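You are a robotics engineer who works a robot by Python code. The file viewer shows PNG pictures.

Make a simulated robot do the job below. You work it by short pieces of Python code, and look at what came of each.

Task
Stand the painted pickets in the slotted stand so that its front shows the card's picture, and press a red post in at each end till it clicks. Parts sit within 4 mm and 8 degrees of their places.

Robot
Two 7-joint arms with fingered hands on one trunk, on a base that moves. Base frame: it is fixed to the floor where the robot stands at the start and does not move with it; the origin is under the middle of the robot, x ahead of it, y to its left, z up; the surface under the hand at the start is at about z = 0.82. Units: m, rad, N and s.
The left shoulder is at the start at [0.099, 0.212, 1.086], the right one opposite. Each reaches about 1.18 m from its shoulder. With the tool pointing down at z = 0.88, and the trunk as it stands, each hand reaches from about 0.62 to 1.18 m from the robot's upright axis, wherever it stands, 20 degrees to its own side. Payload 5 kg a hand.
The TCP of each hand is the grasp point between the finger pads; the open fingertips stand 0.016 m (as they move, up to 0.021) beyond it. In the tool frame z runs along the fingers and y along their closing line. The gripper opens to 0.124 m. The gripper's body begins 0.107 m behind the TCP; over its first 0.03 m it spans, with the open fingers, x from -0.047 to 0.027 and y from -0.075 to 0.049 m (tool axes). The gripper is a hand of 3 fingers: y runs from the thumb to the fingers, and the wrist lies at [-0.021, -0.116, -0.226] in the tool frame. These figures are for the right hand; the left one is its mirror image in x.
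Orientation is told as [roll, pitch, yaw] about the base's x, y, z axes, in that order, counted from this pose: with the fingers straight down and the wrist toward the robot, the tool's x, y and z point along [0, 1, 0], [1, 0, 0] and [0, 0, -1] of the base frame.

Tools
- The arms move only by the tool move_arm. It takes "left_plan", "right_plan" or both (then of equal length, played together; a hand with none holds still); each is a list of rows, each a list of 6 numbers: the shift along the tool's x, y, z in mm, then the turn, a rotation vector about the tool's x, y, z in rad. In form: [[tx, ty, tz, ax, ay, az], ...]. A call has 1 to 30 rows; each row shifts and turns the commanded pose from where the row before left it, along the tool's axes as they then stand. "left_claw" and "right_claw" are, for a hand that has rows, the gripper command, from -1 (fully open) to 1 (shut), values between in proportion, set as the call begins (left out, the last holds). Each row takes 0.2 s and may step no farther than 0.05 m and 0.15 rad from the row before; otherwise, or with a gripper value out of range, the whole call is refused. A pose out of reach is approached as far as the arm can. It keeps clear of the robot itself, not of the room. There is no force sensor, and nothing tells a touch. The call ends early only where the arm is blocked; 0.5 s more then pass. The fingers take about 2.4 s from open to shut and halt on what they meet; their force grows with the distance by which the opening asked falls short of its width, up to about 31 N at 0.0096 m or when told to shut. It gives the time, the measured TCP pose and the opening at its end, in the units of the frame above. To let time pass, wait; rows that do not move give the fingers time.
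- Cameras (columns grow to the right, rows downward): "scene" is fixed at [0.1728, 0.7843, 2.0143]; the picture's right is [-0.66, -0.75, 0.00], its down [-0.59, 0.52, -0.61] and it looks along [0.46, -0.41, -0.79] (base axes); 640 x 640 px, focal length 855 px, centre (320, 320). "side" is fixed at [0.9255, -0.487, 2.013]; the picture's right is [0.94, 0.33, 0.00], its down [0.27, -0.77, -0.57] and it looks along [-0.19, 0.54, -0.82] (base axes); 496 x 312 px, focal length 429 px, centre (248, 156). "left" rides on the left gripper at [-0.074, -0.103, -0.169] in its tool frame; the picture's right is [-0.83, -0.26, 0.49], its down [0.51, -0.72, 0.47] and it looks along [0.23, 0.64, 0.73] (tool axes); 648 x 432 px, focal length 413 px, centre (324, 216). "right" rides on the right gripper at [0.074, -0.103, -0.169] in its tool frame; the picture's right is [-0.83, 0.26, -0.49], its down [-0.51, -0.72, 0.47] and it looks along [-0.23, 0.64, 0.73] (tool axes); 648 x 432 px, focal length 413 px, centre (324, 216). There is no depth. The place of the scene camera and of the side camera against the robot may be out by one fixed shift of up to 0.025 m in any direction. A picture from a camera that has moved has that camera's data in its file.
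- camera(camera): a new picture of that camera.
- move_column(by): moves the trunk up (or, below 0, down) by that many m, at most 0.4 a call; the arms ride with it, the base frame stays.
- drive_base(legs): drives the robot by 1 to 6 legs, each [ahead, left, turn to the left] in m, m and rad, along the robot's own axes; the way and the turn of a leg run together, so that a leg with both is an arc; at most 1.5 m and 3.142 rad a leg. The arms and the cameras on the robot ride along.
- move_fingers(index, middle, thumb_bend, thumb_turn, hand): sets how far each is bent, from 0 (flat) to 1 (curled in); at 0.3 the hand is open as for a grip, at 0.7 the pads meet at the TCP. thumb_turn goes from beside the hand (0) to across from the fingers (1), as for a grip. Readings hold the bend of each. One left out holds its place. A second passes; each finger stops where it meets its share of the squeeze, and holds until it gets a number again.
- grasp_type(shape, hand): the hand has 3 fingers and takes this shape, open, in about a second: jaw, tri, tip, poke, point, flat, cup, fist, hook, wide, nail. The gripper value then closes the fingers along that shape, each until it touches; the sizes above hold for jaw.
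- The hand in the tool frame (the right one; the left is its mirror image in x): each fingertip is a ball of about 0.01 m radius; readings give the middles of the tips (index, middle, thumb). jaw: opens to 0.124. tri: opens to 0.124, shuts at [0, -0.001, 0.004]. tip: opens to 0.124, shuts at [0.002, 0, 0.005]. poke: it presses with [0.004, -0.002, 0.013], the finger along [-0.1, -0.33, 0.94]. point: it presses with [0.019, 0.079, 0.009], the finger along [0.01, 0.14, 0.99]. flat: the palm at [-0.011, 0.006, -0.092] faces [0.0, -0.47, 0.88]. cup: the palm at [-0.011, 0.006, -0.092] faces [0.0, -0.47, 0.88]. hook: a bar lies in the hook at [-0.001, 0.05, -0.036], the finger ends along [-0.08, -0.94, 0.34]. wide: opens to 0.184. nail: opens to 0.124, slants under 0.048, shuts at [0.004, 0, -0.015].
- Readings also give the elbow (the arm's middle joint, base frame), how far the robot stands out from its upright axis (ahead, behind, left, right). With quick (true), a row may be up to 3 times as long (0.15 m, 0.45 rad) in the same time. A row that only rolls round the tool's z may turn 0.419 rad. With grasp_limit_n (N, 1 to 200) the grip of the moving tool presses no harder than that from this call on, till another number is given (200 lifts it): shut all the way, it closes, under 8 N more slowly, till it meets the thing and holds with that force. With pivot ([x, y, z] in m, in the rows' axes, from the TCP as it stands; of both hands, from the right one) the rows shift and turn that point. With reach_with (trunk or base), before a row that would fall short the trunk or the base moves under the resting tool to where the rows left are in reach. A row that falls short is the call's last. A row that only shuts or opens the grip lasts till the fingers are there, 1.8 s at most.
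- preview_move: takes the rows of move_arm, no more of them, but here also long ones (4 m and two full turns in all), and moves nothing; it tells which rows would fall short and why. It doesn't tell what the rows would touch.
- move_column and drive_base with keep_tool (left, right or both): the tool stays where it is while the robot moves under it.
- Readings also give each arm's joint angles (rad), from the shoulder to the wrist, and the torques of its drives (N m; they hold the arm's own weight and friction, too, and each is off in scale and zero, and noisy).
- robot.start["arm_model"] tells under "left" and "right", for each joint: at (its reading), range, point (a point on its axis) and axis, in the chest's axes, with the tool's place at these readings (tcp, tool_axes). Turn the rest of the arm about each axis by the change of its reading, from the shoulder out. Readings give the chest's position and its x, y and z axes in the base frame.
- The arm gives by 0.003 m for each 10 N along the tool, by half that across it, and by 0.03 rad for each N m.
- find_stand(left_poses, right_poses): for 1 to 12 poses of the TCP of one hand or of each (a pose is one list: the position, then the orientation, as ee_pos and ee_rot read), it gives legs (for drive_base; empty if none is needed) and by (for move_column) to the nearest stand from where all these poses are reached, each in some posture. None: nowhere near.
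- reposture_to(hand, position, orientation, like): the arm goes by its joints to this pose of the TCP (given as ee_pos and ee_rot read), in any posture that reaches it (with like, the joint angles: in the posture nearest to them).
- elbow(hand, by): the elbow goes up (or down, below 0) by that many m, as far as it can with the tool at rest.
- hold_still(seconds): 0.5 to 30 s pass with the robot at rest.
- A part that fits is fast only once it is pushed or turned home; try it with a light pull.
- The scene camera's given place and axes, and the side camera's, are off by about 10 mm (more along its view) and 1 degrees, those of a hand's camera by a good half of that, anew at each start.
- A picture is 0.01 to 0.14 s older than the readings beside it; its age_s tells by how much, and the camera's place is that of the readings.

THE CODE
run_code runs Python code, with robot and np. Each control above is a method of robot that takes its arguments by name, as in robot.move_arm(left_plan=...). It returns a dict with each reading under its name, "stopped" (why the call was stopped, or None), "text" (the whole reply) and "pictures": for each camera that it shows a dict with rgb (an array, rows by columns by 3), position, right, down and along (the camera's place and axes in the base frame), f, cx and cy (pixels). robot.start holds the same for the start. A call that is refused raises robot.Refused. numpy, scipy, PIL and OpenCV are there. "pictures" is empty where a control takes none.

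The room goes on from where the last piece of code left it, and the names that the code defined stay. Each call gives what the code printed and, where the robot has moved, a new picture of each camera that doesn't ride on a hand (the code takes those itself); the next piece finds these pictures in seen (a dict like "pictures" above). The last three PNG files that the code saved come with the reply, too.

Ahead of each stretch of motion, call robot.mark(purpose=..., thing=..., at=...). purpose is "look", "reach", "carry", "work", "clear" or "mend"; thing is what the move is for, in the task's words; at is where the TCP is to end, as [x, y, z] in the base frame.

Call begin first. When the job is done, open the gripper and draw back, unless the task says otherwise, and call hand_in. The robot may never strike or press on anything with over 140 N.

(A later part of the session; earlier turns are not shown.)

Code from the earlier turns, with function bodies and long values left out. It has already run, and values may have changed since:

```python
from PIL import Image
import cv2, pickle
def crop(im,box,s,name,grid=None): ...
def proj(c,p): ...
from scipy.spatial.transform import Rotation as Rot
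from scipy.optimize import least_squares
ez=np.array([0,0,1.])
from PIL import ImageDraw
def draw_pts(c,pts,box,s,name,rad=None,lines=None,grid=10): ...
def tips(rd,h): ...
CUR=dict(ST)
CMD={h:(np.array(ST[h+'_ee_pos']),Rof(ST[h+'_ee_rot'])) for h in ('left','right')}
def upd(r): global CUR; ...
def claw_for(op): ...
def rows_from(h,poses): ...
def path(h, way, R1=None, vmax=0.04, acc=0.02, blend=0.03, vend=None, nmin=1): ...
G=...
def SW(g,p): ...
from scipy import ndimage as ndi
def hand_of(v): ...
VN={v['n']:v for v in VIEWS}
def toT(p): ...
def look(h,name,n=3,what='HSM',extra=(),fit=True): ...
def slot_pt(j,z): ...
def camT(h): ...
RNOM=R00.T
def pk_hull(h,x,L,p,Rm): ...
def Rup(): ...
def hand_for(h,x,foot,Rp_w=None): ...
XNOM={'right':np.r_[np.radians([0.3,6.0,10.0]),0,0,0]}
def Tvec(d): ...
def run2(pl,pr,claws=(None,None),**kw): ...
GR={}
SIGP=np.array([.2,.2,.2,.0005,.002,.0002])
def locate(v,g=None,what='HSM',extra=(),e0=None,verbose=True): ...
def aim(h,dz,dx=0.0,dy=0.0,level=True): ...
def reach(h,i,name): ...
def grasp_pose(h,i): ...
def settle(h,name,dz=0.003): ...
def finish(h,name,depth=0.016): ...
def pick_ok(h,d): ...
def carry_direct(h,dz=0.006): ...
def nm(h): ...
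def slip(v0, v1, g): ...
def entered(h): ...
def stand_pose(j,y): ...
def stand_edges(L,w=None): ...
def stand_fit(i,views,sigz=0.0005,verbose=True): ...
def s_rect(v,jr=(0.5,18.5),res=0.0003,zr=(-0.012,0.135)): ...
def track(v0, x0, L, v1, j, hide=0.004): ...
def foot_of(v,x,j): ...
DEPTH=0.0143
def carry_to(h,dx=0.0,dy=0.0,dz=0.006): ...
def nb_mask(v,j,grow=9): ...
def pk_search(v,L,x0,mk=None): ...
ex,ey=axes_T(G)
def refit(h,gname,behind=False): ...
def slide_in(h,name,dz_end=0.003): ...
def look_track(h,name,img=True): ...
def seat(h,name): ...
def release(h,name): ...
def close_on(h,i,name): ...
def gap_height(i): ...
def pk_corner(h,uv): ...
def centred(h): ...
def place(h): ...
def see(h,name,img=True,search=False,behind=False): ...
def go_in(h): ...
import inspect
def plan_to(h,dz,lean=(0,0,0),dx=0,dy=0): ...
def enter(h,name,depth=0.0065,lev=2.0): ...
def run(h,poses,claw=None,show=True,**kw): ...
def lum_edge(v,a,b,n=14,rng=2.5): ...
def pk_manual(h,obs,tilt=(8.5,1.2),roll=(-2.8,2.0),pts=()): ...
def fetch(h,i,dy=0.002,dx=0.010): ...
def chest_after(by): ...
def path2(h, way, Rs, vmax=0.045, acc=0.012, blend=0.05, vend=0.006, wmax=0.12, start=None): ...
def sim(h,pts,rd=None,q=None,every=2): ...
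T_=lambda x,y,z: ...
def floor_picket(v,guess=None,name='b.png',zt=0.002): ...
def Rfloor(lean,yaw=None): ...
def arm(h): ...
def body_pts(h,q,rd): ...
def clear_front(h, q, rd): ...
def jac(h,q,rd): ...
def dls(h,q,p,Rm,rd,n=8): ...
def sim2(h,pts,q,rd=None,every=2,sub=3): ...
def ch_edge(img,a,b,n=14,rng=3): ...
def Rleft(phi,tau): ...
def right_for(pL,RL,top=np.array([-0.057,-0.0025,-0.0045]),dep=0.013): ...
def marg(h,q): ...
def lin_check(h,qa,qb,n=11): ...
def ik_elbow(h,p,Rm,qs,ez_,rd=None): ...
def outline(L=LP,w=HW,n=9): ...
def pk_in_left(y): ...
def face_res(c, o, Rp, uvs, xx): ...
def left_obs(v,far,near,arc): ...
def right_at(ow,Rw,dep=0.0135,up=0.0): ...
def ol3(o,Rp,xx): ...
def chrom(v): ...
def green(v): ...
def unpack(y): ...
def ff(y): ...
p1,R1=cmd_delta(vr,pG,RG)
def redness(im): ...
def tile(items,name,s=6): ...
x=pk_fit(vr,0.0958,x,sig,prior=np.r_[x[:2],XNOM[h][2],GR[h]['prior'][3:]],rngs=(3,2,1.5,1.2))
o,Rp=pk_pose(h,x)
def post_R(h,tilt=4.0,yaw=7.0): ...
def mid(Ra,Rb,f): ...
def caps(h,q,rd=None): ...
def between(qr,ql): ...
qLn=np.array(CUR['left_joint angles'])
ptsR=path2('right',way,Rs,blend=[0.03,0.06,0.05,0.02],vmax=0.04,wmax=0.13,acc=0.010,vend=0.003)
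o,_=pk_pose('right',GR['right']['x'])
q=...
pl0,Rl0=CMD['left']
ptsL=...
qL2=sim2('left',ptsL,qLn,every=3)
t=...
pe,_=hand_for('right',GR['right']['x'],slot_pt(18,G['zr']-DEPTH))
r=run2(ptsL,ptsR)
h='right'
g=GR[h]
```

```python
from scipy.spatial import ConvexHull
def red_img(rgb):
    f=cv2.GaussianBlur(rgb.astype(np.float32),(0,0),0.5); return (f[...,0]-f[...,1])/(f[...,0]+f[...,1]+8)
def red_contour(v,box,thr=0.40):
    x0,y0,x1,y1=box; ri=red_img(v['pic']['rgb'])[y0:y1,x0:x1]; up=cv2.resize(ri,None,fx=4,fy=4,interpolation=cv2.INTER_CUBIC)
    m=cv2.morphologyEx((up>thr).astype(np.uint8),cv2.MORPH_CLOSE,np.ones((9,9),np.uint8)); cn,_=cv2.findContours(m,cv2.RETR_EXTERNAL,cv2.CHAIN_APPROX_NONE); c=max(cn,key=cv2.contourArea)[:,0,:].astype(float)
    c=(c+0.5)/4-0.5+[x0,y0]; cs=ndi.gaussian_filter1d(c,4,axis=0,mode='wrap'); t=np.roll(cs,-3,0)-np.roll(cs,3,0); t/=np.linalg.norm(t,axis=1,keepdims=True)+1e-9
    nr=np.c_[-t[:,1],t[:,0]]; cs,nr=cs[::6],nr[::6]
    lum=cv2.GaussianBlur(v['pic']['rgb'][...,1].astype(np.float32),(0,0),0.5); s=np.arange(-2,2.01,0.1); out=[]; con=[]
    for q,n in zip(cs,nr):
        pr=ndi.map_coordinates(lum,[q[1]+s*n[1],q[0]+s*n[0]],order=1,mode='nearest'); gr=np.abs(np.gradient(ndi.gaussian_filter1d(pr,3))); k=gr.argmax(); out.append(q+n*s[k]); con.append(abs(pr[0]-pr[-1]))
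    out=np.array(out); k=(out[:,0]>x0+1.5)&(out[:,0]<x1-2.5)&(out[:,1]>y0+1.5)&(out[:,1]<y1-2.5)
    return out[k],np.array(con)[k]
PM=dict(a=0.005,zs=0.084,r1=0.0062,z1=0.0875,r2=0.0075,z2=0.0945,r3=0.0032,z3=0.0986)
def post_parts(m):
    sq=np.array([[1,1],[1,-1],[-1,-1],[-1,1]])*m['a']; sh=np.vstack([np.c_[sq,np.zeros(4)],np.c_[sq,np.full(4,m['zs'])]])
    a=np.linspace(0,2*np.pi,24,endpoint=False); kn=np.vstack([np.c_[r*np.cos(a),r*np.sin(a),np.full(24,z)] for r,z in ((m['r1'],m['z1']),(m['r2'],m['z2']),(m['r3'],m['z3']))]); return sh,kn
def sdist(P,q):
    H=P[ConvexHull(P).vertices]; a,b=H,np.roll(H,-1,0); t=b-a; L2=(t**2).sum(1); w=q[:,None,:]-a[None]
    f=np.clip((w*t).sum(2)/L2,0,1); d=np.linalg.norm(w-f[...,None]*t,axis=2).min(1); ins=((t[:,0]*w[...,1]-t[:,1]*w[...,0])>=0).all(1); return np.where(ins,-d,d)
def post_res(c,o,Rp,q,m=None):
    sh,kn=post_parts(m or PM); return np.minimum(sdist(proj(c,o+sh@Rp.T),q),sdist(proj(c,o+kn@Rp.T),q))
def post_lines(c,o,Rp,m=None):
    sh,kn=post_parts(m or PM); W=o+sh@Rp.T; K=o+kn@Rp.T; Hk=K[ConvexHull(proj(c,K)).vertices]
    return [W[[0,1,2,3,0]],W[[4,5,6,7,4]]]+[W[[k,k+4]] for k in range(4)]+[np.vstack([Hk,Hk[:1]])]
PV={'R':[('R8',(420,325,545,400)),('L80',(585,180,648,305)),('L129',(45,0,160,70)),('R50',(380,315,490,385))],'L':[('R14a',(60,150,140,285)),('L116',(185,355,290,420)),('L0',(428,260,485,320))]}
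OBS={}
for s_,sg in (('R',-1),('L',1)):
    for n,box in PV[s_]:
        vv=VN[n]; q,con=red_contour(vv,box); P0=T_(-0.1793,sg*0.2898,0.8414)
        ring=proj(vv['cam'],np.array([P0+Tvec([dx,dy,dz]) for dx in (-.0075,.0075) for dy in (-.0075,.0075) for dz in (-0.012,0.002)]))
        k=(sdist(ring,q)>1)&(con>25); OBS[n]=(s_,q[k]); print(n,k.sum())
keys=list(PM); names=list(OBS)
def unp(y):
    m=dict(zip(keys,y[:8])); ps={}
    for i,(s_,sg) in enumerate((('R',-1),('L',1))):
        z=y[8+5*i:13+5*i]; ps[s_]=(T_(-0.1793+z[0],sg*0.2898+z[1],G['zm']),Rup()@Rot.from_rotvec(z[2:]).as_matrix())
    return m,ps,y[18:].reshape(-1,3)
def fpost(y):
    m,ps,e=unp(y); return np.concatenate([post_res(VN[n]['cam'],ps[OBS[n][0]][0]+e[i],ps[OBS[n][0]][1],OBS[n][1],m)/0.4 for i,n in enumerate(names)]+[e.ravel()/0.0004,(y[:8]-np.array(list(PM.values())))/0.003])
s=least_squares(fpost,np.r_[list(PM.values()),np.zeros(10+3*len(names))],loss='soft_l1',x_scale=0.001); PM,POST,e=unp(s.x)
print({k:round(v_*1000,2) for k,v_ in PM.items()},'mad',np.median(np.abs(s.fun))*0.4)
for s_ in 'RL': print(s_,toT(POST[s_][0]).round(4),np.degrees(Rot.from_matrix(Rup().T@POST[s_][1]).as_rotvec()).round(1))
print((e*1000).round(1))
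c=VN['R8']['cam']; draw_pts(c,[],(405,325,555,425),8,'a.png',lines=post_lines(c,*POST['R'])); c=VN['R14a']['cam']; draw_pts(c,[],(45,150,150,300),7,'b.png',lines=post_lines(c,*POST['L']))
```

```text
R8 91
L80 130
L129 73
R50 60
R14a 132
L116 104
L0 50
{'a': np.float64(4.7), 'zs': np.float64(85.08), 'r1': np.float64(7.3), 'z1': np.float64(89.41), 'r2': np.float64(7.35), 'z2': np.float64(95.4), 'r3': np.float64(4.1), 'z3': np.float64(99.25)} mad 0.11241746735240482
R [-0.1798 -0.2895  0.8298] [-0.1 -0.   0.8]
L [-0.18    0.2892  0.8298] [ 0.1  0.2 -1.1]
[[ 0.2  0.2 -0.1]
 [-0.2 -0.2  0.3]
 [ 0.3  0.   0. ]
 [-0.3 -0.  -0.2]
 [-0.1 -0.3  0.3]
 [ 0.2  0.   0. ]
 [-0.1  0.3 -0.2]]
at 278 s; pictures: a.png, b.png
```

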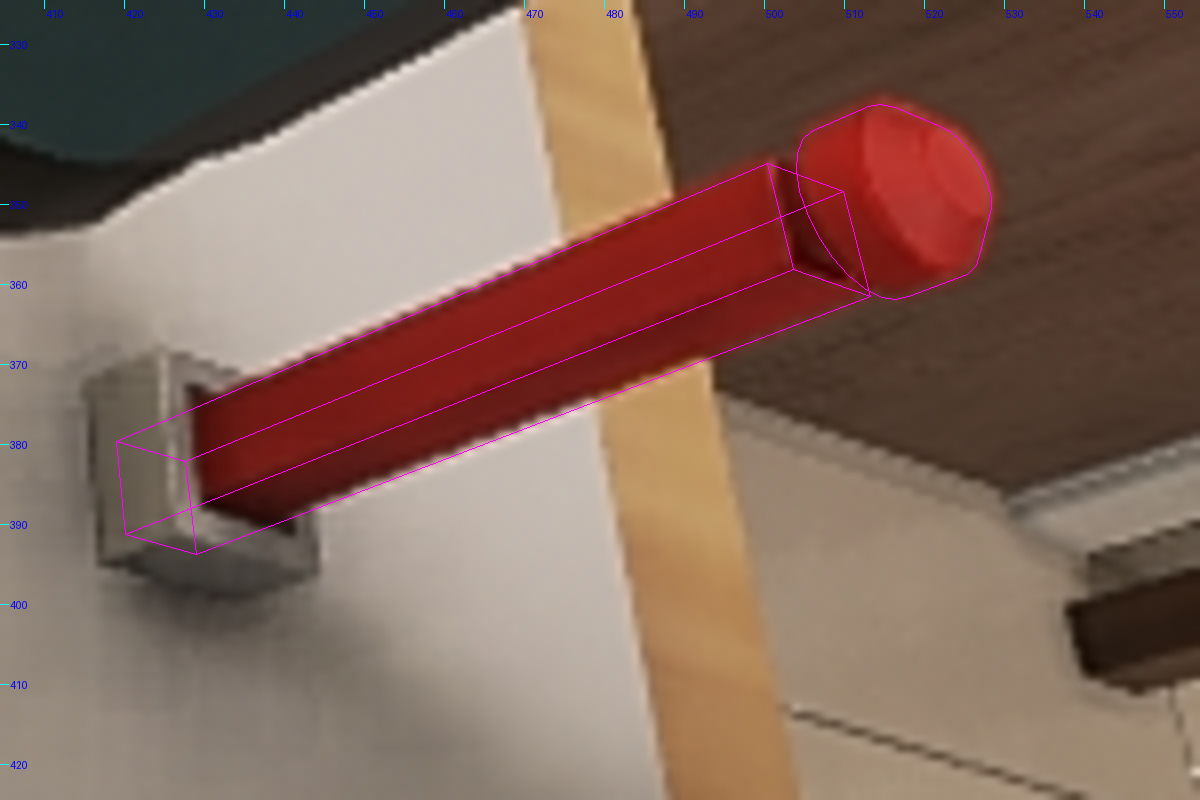

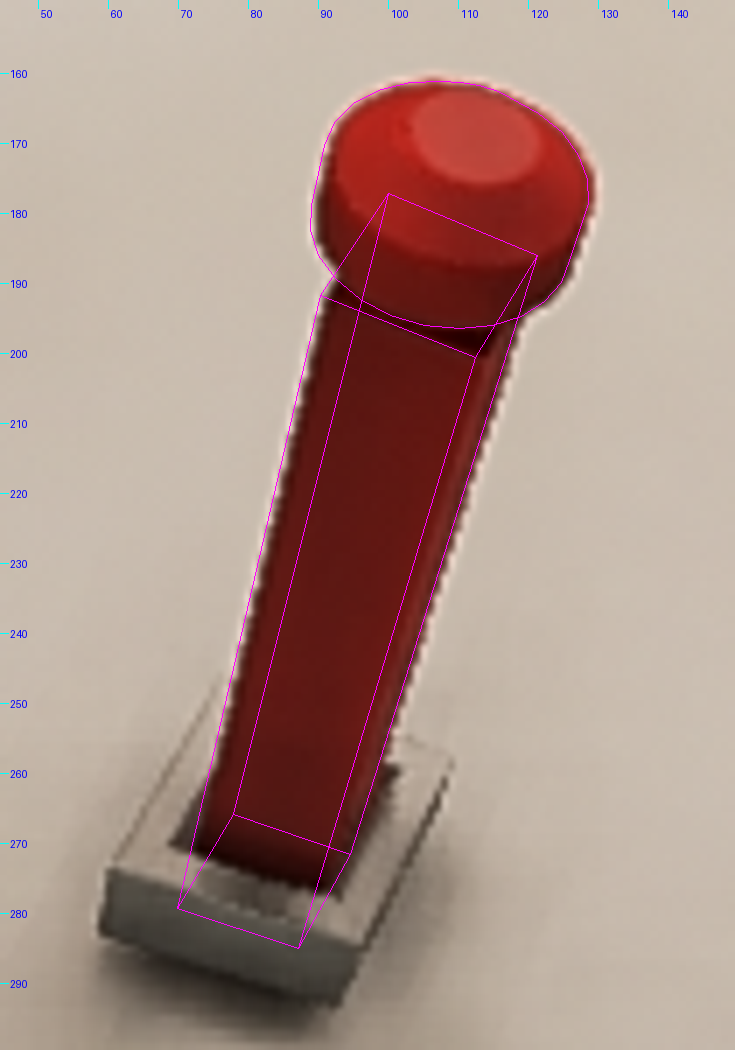

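```python
PM['a']=0.0046
PP={'right':np.array([0.0015,0.0005,0.004]),'left':np.array([-0.0022,0.0010,0.004])}; WG=0.074
def post_pose(h,x):
    Rp=RNOM@Rot.from_rotvec(x[:3]).as_matrix(); return PP[h]-Rp@x[3:6],Rp
def hand_for_post(h,x,foot,Rw=None):
    o,Rp=post_pose(h,x); Rm=(Rup() if Rw is None else Rw)@Rp.T; return np.asarray(foot)-Rm@o,Rm
XP={'right':np.r_[np.radians([0,4,8]),0,0,WG],'left':np.r_[np.radians([0,5,-8]),0,0,WG]}
h='right'; pg,Rg=hand_for_post(h,XP[h],POST['R'][0]); pg=pg-Tvec([0.0003,0,0.002]); p0=CMD[h][0]
pts=path(h,[np.r_[p0[:2],0.985],np.r_[pg[:2],0.972],pg],Rg,vmax=0.035,acc=0.010,blend=[0.022,0.022],vend=0.004)
print([toT(p).round(3) for p,_ in pts]); q=sim2(h,pts,np.array(CUR['right_joint angles']),every=0); print(between(q,np.array(CUR['left_joint angles'])))
robot.mark(purpose='reach',thing='red post, right end',at=[float(q_) for q_ in pg])
r=run(h,pts,claw=claw_for(0.027))
v=look(h,nm(h)); p,Rm=hand_of(v); print('pinch on post mm',((toT(p+Rm@PP[h])-toT(POST['R'][0]))*1000).round(1),r['right_fingertips'])
draw_pts(v['cam'],tips(CUR,h)[[0,2]],(200,220,400,390),6,'a.png',rad=0.01,lines=post_lines(v['cam'],*POST['R']))
Image.fromarray(v['pic']['rgb']).resize((1296,864)).save('b.png')
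```

```text
[array([-0.197, -0.178,  0.935]), array([-0.197, -0.178,  0.954]), array([-0.196, -0.184,  0.98 ]), array([-0.191, -0.215,  0.981]), array([-0.187, -0.247,  0.977]), array([-0.183, -0.279,  0.972]), array([-0.181, -0.291,  0.945]), array([-0.181, -0.291,  0.922]), array([-0.181, -0.291,  0.909]), array([-0.181, -0.291,  0.906])]
(0.114, 'thb', 'idx')
right t 280.7 rows 10 stopped None pos [ 0.705  -0.0849  0.9076] err mm [-1.3  0.2  1.8] rot err [ 0.0033 -0.0053 -0.0017] open 0.0268
R143 n 484 mad 0.12 e [ 0.   0.1 -0.3 -1.   1.2  0. ]
pinch on post mm [-2.1 -0.2 73.8] [[0.0019, 0.0228, 0.0047], [-0.0124, -0.0048, -0.0572], [0.0002, -0.0243, 0.0032]]
at 281 s; pictures: scene, side, a.png, b.png
```

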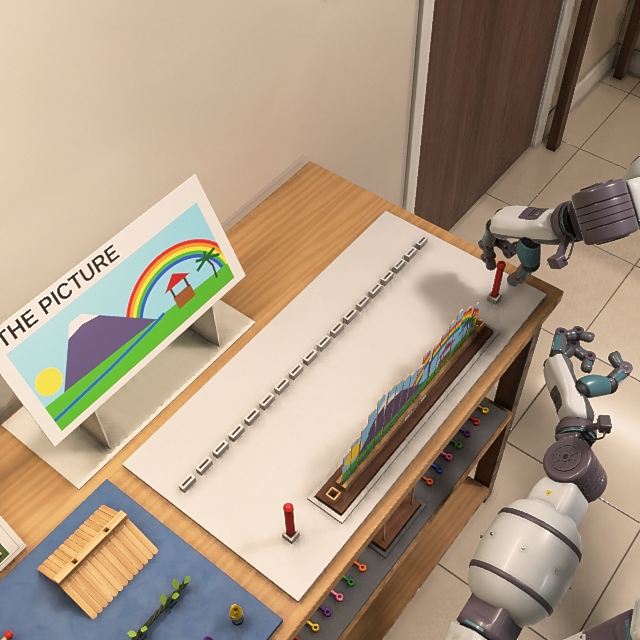

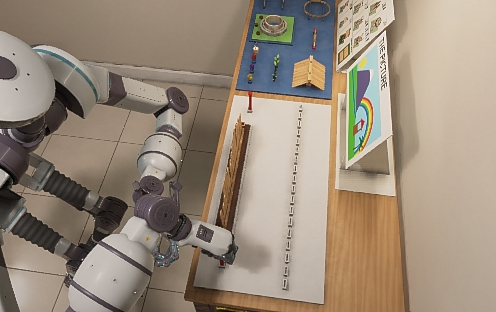

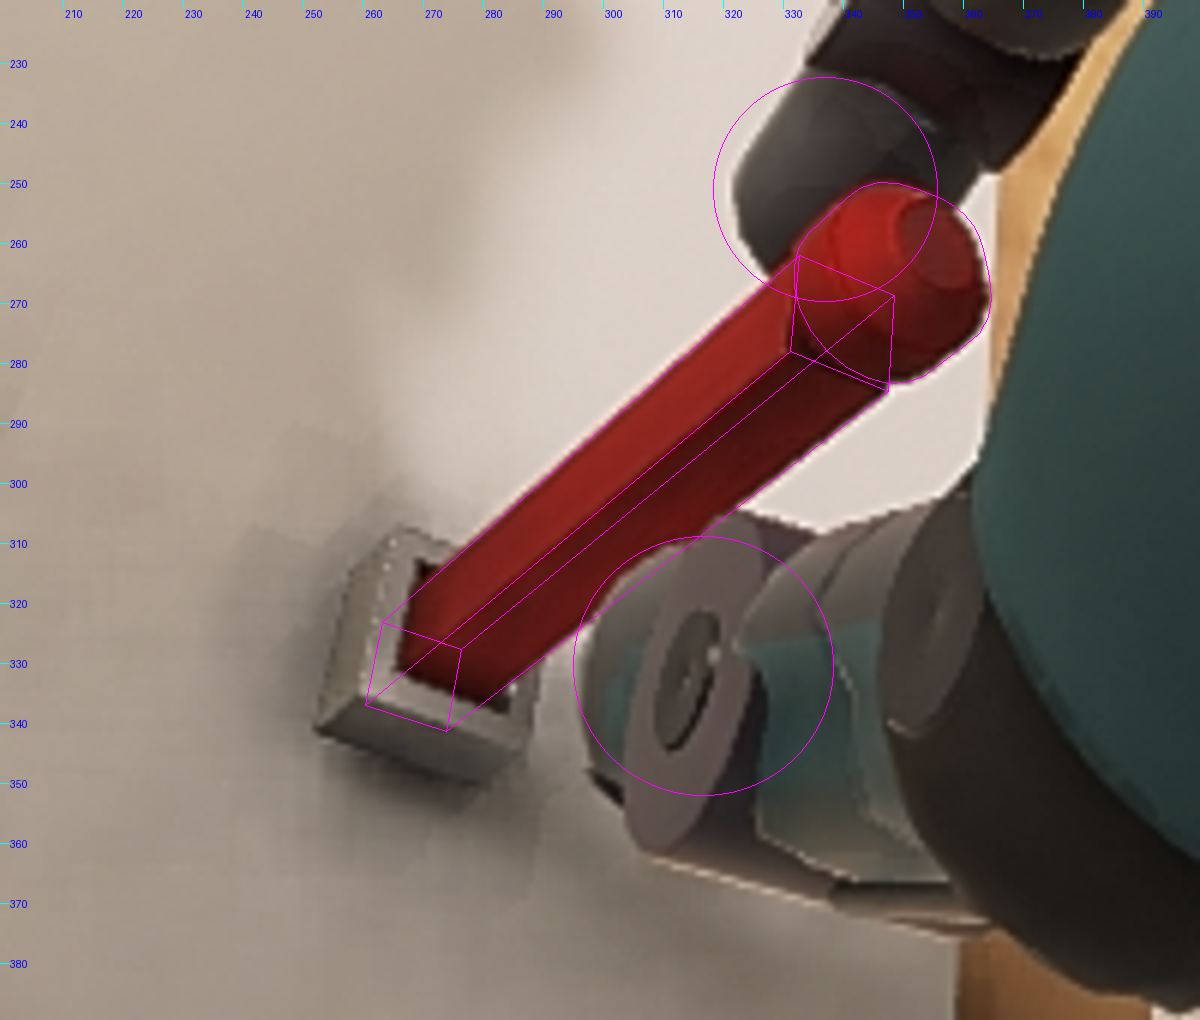

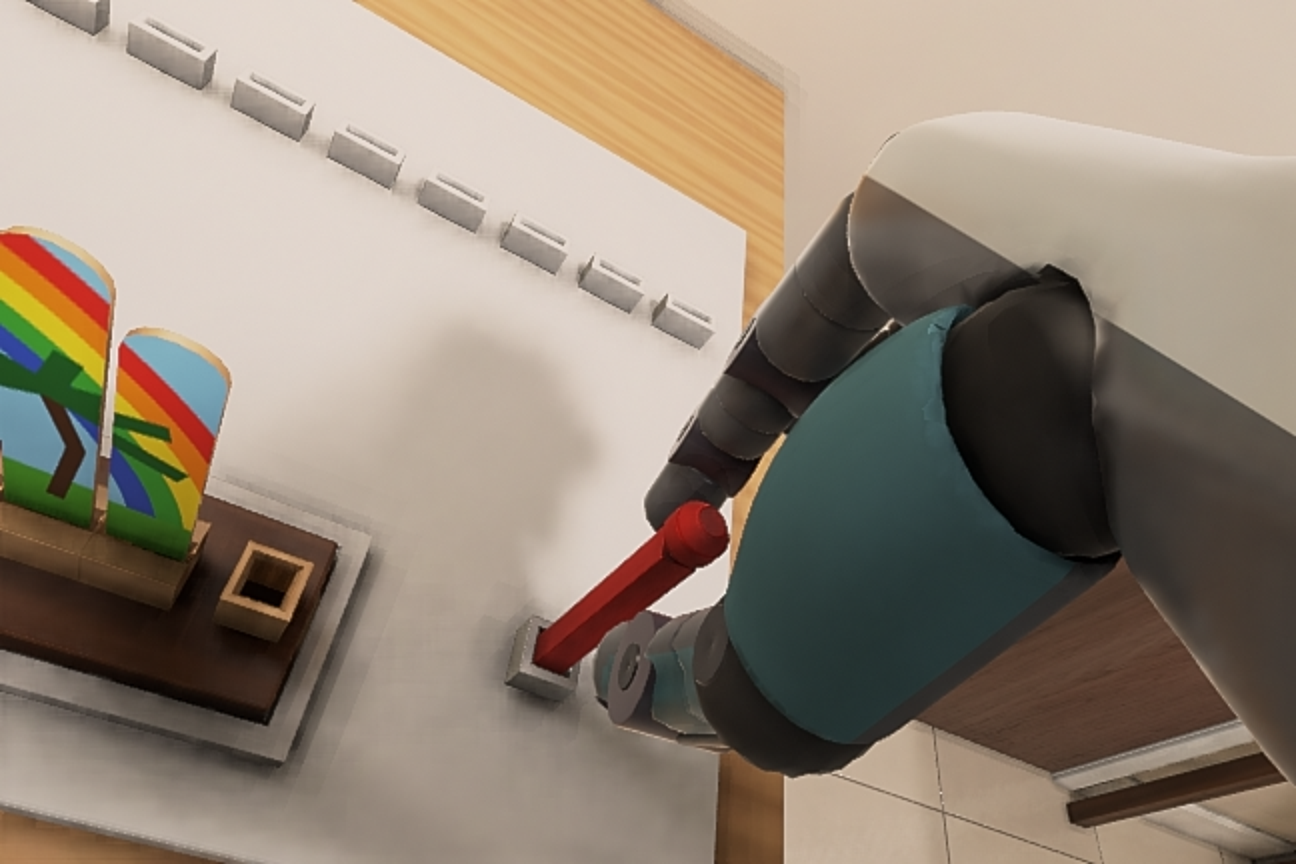

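```python
pc,Rc=CMD[h]; p1=pc+ex*0.0017
r=run(h,[(p1,Rc),(p1,Rc)],claw=1.0,grasp_limit_n=25); print(r['time'],r['right_opening'],r['right_fingertips'])
v=look(h,nm(h)); p,Rm=hand_of(v); print('pinch on post mm',((toT(p+Rm@PP[h])-toT(POST['R'][0]))*1000).round(1))
draw_pts(v['cam'],tips(CUR,h)[[0,2]],(200,220,400,390),6,'a.png',rad=0.01,lines=post_lines(v['cam'],*POST['R']))
```

```text
right t 281.6 rows 2 stopped None pos [ 0.7075 -0.0845  0.9082] err mm [-0.5  0.2  2.4] rot err [ 0.0014 -0.0074 -0.0018] open 0.0086
281.6 0.0086 [[0.0026, 0.0127, 0.0057], [-0.0124, -0.0048, -0.0572], [0.0005, -0.017, 0.0043]]
R144 n 500 mad 0.15 e [-0.4 -0.1 -0.  -2.6  0.8  0.2]
pinch on post mm [ 0.4  0.2 74.3]
at 282 s; pictures: scene, side, a.png
```

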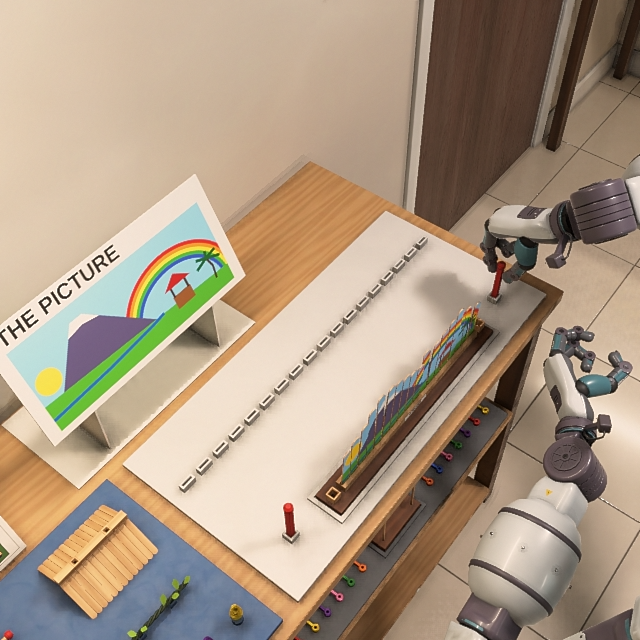

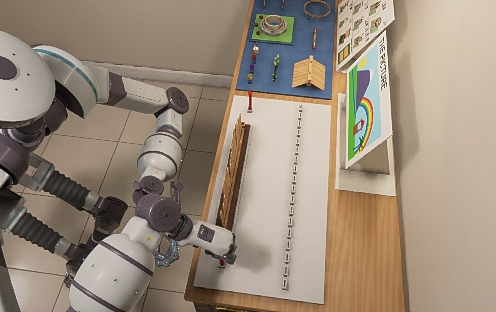

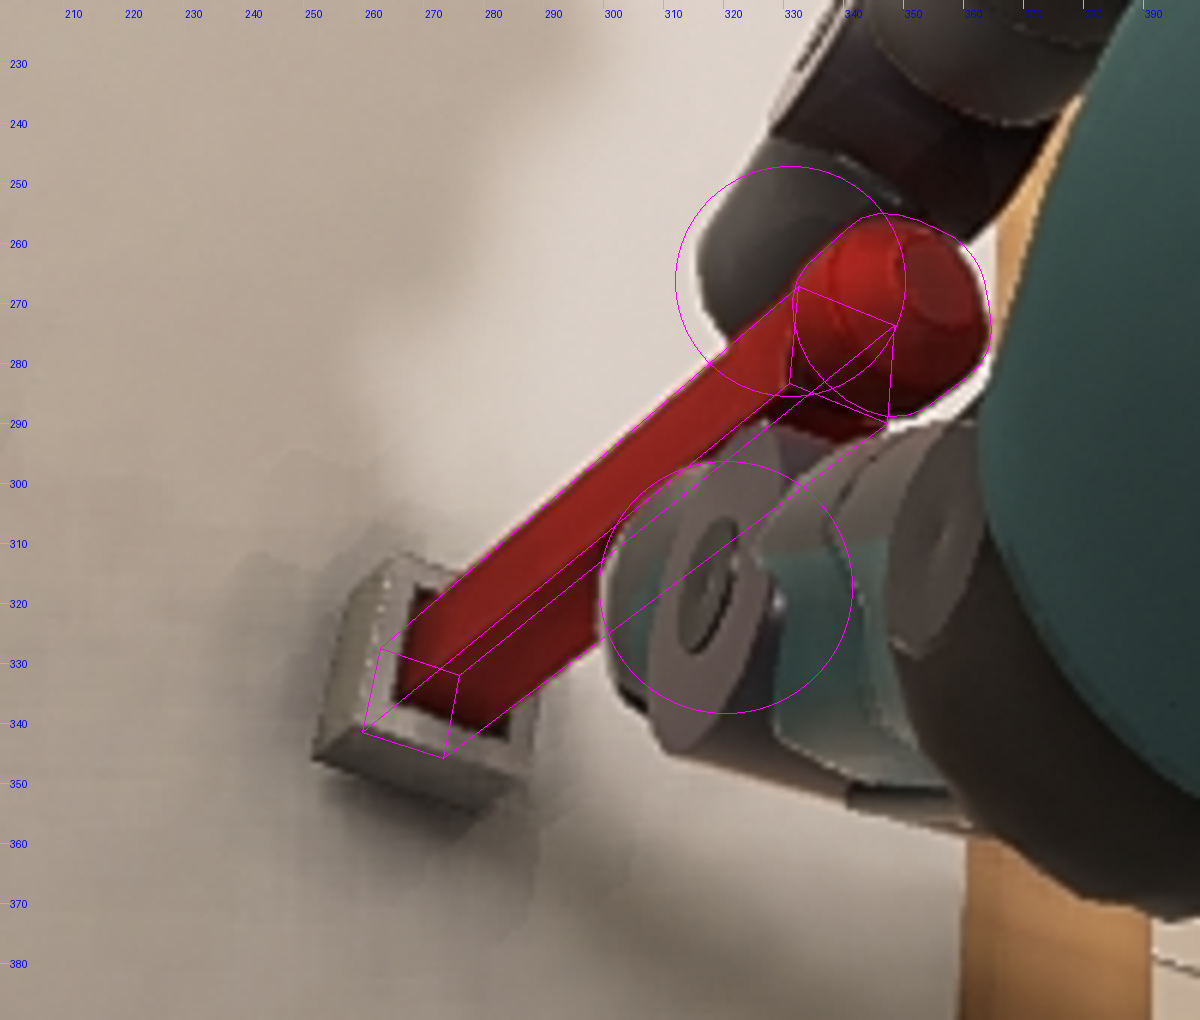

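```python
def sock(h,z): return SW(G,[0,G['so']*(1 if h=='left' else -1),z])
def post_hull(h,x,p,Rm):
    o,Rp=post_pose(h,x); sh,kn=post_parts(PM); return p+(o+np.vstack([sh*[1.3,1.3,1],kn])@Rp.T)@Rm.T
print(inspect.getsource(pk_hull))
r=robot.camera(camera='right'); upd(r); print(r['time'],r['right_opening'],r['right_fingertips'])
x=XP[h].copy(); x[5]=0.0743; GP={h:dict(x=x)}
p1,R1=hand_for_post(h,x,sock(h,G['zs']+0.005)); p1=p1-Tvec([0.0,0,0.002]); p0=CMD[h][0]
pts=path(h,[p0+ez*0.048,p1+ez*0.012,p1],R1,vmax=0.03,acc=0.008,blend=[0.025,0.02],vend=0.003); print([toT(p).round(3) for p,_ in pts])
robot.mark(purpose='carry',thing='red post, right end',at=[float(q_) for q_ in p1-ez*0.021])
r=run(h,pts); print(r['right_fingertips'],r['right_joint torques'])
v=look(h,nm(h),fit=False); v['extra']=[post_hull(h,x,v['p0'],v['R0'])]; locate(v,extra=v['extra'])
p,Rm=hand_of(v); o,Rp=post_pose(h,x)
draw_pts(v['cam'],[],(220,235,380,375),8,'a.png',lines=post_lines(v['cam'],p+Rm@o,Rm@Rp))
```

```text
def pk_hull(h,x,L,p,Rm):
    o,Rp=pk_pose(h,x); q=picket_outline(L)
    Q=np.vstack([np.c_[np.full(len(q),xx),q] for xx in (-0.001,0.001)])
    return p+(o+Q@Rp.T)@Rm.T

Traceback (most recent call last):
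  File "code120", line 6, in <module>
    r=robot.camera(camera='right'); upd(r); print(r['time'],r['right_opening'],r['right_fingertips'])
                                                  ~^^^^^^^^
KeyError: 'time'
at 282 s; pictures: none, as the robot has not moved
```

```python
x=XP[h].copy(); x[5]=0.0743; GP={h:dict(x=x)}
p1,R1=hand_for_post(h,x,sock(h,G['zs']+0.005)); p1=p1-Tvec([0.0,0,0.002]); p0=CMD[h][0]
pts=path(h,[p0+ez*0.048,p1+ez*0.012,p1],R1,vmax=0.03,acc=0.008,blend=[0.025,0.02],vend=0.003); print([toT(p).round(3) for p,_ in pts])
robot.mark(purpose='carry',thing='red post, right end',at=[float(q_) for q_ in p1-ez*0.021])
r=run(h,pts); print(r['right_fingertips'],r['right_joint torques'])
v=look(h,nm(h),fit=False); v['extra']=[post_hull(h,x,v['p0'],v['R0'])]; locate(v,extra=v['extra'])
p,Rm=hand_of(v); o,Rp=post_pose(h,x)
draw_pts(v['cam'],[],(220,235,380,375),8,'a.png',lines=post_lines(v['cam'],p+Rm@o,Rm@Rp)); crop(v['pic']['rgb'],(235,300,315,375),14,'b.png',5)
```

```text
[array([-0.179, -0.291,  0.913]), array([-0.179, -0.291,  0.928]), array([-0.181, -0.283,  0.948]), array([-0.186, -0.257,  0.952]), array([-0.191, -0.232,  0.951]), array([-0.194, -0.215,  0.948]), array([-0.196, -0.208,  0.941]), array([-0.196, -0.208,  0.938])]
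right t 283.6 rows 8 stopped None pos [ 0.6756 -0.0058  0.9407] err mm [-1.1  0.5  2.5] rot err [ 0.0014 -0.0074 -0.0018] open 0.0056
[[0.0045, 0.0098, 0.0053], [-0.012, -0.0027, -0.0715], [-0.0003, -0.0132, 0.0034]] [37.38, -1.72, 16.71, -0.37, -1.35, 0.06, -0.47]
R145 n 431 mad 0.06 e [-0.5  0.1 -0.4 -0.6  0.6  0.4]
at 284 s; pictures: scene, side, a.png, b.png
```

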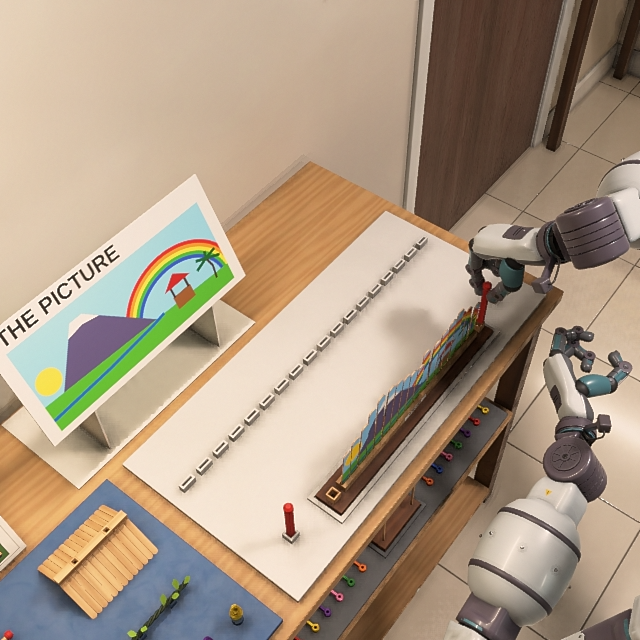

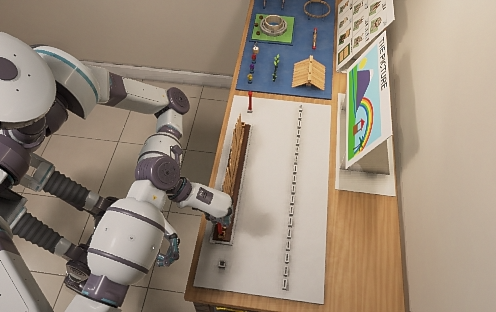

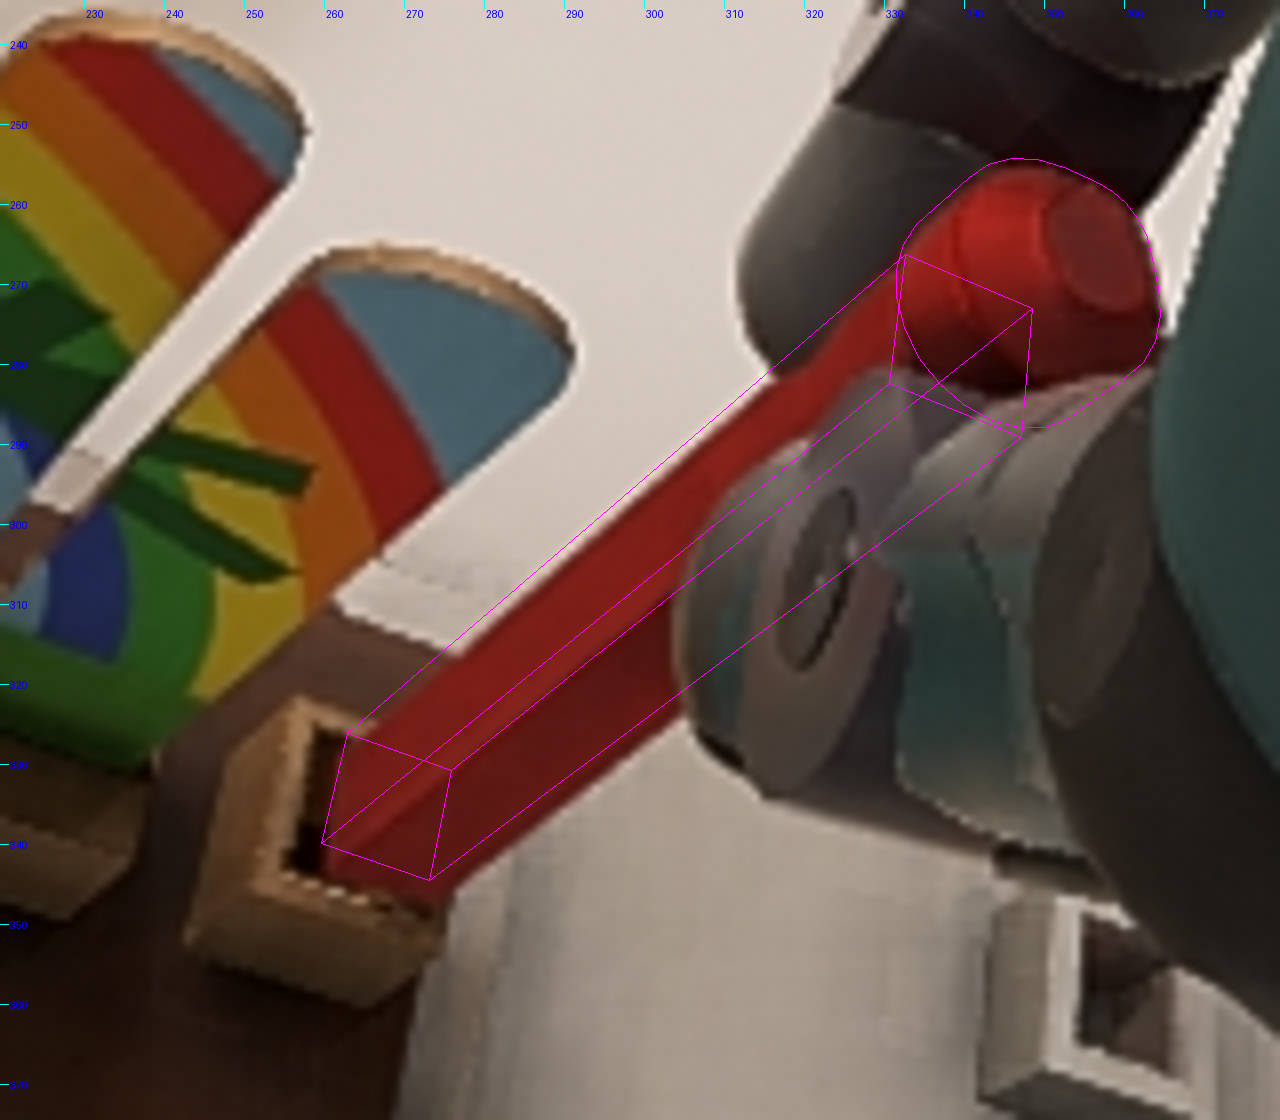

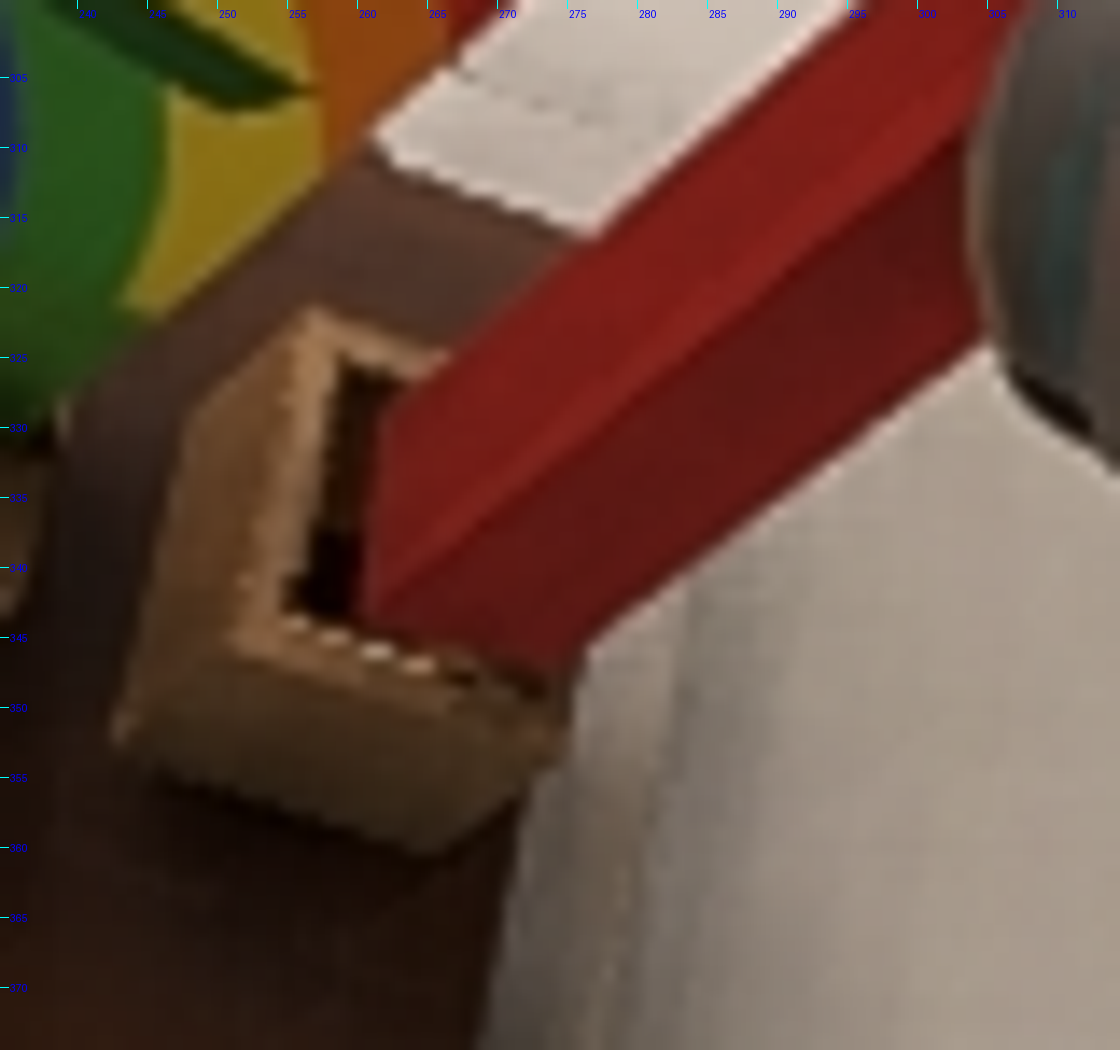

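```python
THP={'right':np.array([[302,326],[302,305],[308,294],[319,287],[328,278],[345,281],[364,277],[364,200],[420,200],[420,400],[320,400]])}
THP['left']=THP['right']*[-1,1]+[654,12]
def post_edges(v,c,o,Rp,mask,rng=2.5,zmin=None,pw=None):
    sh,kn=post_parts(PM); S=proj(c,o+sh@Rp.T); K=proj(c,o+kn@Rp.T); rgb=v['pic']['rgb']
    ri=red_img(rgb); gi=cv2.GaussianBlur(rgb[...,1].astype(np.float32),(0,0),0.5); s=np.arange(-rng-2,rng+2.01,0.1); out=[]
    for P,O in ((S,K),(K,S)):
        H=P[ConvexHull(P).vertices]
        for a,b in zip(H,np.roll(H,-1,0)):
            L=np.linalg.norm(b-a); t=(b-a)/L; n=np.array([t[1],-t[0]])
            for f in ([0.5] if L<5 else np.arange(2,L-1.5,1.5)/L):
                q=a+(b-a)*f
                if mask[int(round(q[1])),int(round(q[0]))] or sdist(O,q[None])[0]<1.5: continue
                g_=lambda im: ndi.map_coordinates(im,[q[1]+s*n[1],q[0]+s*n[0]],order=1)
                pr=ndi.gaussian_filter1d(g_(ri),3); pl=ndi.gaussian_filter1d(g_(gi),3)
                if pr[:8].mean()<0.45 or pr[-8:].mean()>0.42: continue
                use=pl if pl[-8:].mean()-pl[:8].mean()>45 else -pr
                gr=np.gradient(use)[20:-20]; k=gr.argmax()
                if 0<k<len(gr)-1: out.append(q+n*s[20+k])
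    return np.array(out)
def post_see(h,name,extra_mask=None,sigw=0.0003,img=True,v=None,free=False):
    g=GP[h]; x=g['x'].copy()
    if v is None:
        v=look(h,name,fit=False); v['extra']=[post_hull(h,x,v['p0'],v['R0'])]; locate(v,extra=v['extra'],verbose=False)
    c=camT(h); p,Rm=hand_of(v); mask=np.zeros((432,648),np.uint8); cv2.fillPoly(mask,[THP[h].astype(np.int32)],1)
    o,Rp=post_pose(h,x); fz=(p+Rm@o)[2]-G['zs']
    if fz<0.001:
        ring=proj(v['cam'],np.array([sock(h,z)+Tvec([dx,dy,0]) for dx in (-.0075,.0075) for dy in (-.0075,.0075) for z in (G['zs']+0.0015,G['zs']-0.025)])); cv2.fillConvexPoly(mask,cv2.convexHull(np.round(ring).astype(np.int32)),1)
    prior=x.copy(); prior[2]=XP[h][2]; sig=np.array([0.1,0.1,0.03,0.001,0.001,sigw])
    for rng in (4,2.5,1.5):
        q=post_edges(v,c,*post_pose(h,x),mask,rng)
        s=least_squares(lambda y: np.r_[post_res(c,*post_pose(h,y),q)/0.5,(y-prior)/sig],x,loss='soft_l1',x_scale=[.01]*3+[.001]*3); x=s.x
    o,Rp=post_pose(h,x); ow,Rw=p+Rm@o,Rm@Rp; d=toT(ow)-toT(sock(h,G['zs'])); a=np.degrees(Rot.from_matrix(Rup().T@Rw).as_rotvec())
    print(v['n'],'n',len(q),'mad %.2f'%(np.median(np.abs(s.fun[:-6]))*0.5),'in hand',np.degrees(x[:3]).round(1),(x[3:]*1000).round(1),'| foot - socket',(d*1000).round(2),'lean',a.round(1),'| hand - cmd',((toT(p)-toT(CMD[h][0]))*1000).round(1))
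    g.update(x=x,v=v,d=d,a=a)
    if img:
        box=(220,235,380,375) if h=='right' else (275,245,435,385); sq=[sock(h,G['zs'])+Tvec([dx*G['si'],dy*G['si'],0]) for dx,dy in ((1,1),(1,-1),(-1,-1),(-1,1),(1,1))]
        draw_pts(v['cam'],[],box,8,'a.png',lines=post_lines(v['cam'],ow,Rw)+[sq])
        im=Image.open('a.png'); dr=ImageDraw.Draw(im)
        for u_,w_ in q: X=(u_-box[0]+.5)*8; Y=(w_-box[1]+.5)*8; dr.ellipse([X-1.5,Y-1.5,X+1.5,Y+1.5],fill=(0,255,255))
        im.save('a.png')
    return v
v=post_see('right',None,v=v)
```

```text
R145 n 102 mad 0.22 in hand [1.6 8.4 8.3] [ 0.7 -0.1 74.2] | foot - socket [-7.2   3.01  5.59] lean [1.9 3.9 0.2] | hand - cmd [-1.5  0.4  2.3]
at 284 s; pictures: a.png
```

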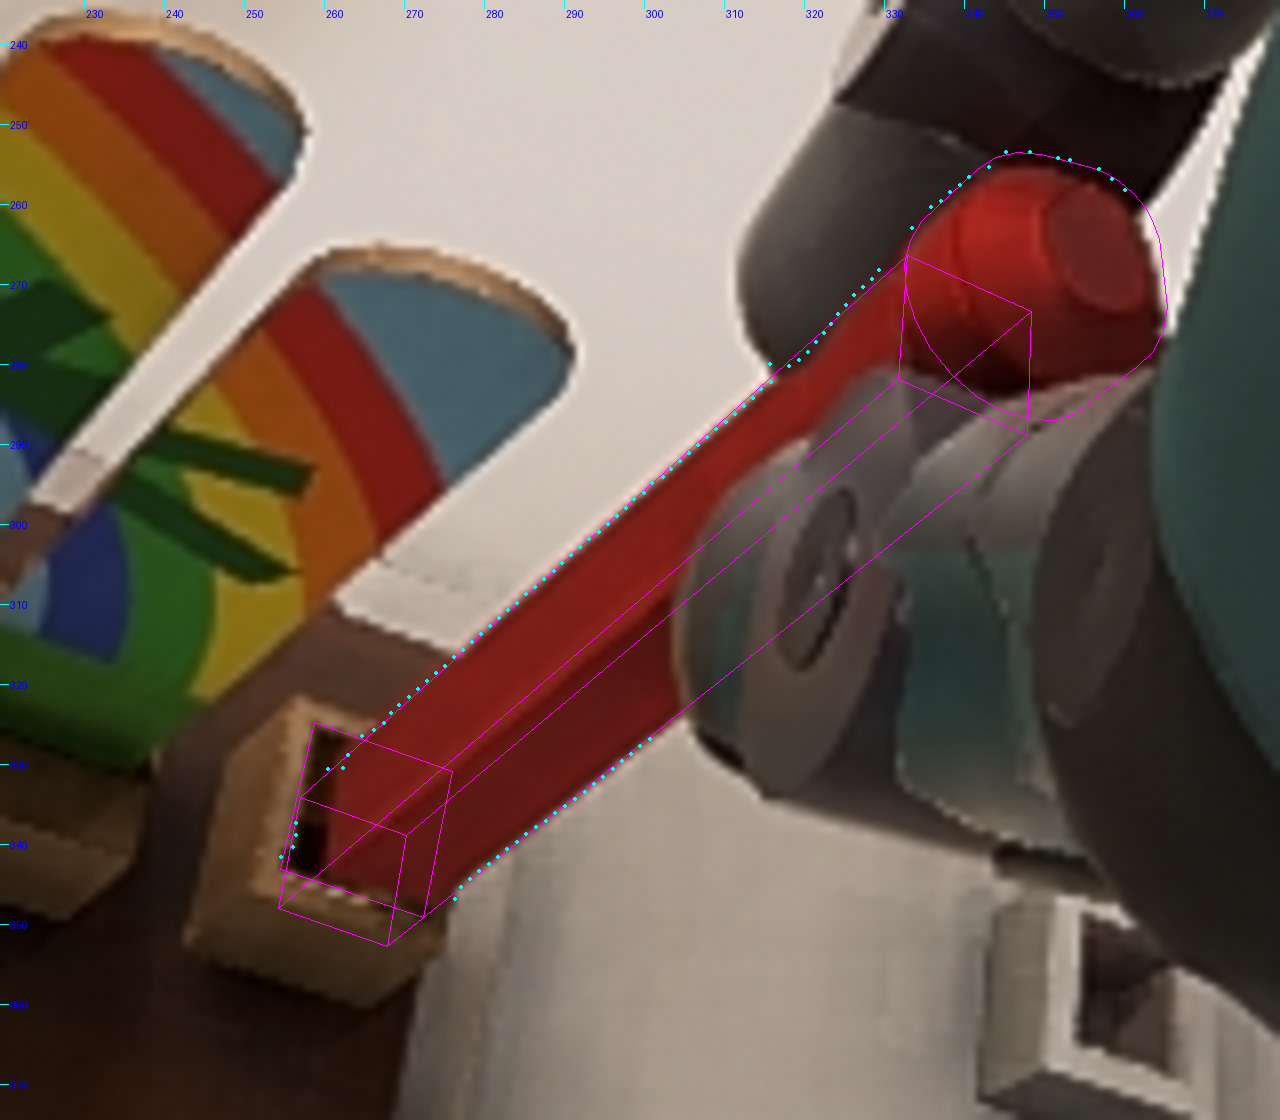

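```python
def post_edges(v,c,o,Rp,mask,rng=2.5):
    sh,kn=post_parts(PM); S=proj(c,o+sh@Rp.T); K=proj(c,o+kn@Rp.T); f_=cv2.GaussianBlur(v['pic']['rgb'].astype(np.float32),(0,0),0.4)
    ri=np.maximum(f_[...,0]-1.6*f_[...,1],0); gi=f_[...,1]; s=np.arange(-rng-2,rng+2.01,0.1); out=[]
    for P,O in ((S,K),(K,S)):
        H=P[ConvexHull(P).vertices]
        for a,b in zip(H,np.roll(H,-1,0)):
            L=np.linalg.norm(b-a); t=(b-a)/L; n=np.array([t[1],-t[0]])
            for f in ([0.5] if L<5 else np.arange(2,L-1.5,1.5)/L):
                q=a+(b-a)*f
                if mask[int(round(q[1])),int(round(q[0]))] or sdist(O,q[None])[0]<1.5: continue
                g_=lambda im: ndi.map_coordinates(im,[q[1]+s*n[1],q[0]+s*n[0]],order=1)
                pr=ndi.gaussian_filter1d(g_(ri),3); pl=ndi.gaussian_filter1d(g_(gi),3)
                if pr[:8].mean()<22 or pr[-8:].mean()>0.5*pr[:8].mean(): continue
                use=pl if pl[-8:].mean()-pl[:8].mean()>60 else -pr
                gr=np.gradient(use)[20:-20]; k=gr.argmax()
                if 0<k<len(gr)-1: out.append(q+n*s[20+k])
    return np.array(out)
GP['right']['x']=np.r_[np.radians([0,5.5,8]),0.0005,0.0003,0.0743]
v=post_see('right',None,v=v)
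o,Rp=post_pose('right',GP['right']['x']); print(proj(camT('right'),o+post_parts(PM)[0][:4]@Rp.T).round(1))
```

```text
R145 n 111 mad 0.22 in hand [ 0.6  5.5 13.2] [ 0.8  0.3 73.9] | foot - socket [-3.55  0.73  5.65] lean [0.6 1.1 5. ] | hand - cmd [-1.5  0.4  2.3]
[[261.1 330.1]
 [274.5 333.6]
 [273.  347.7]
 [259.3 344.4]]
at 284 s; pictures: a.png
```

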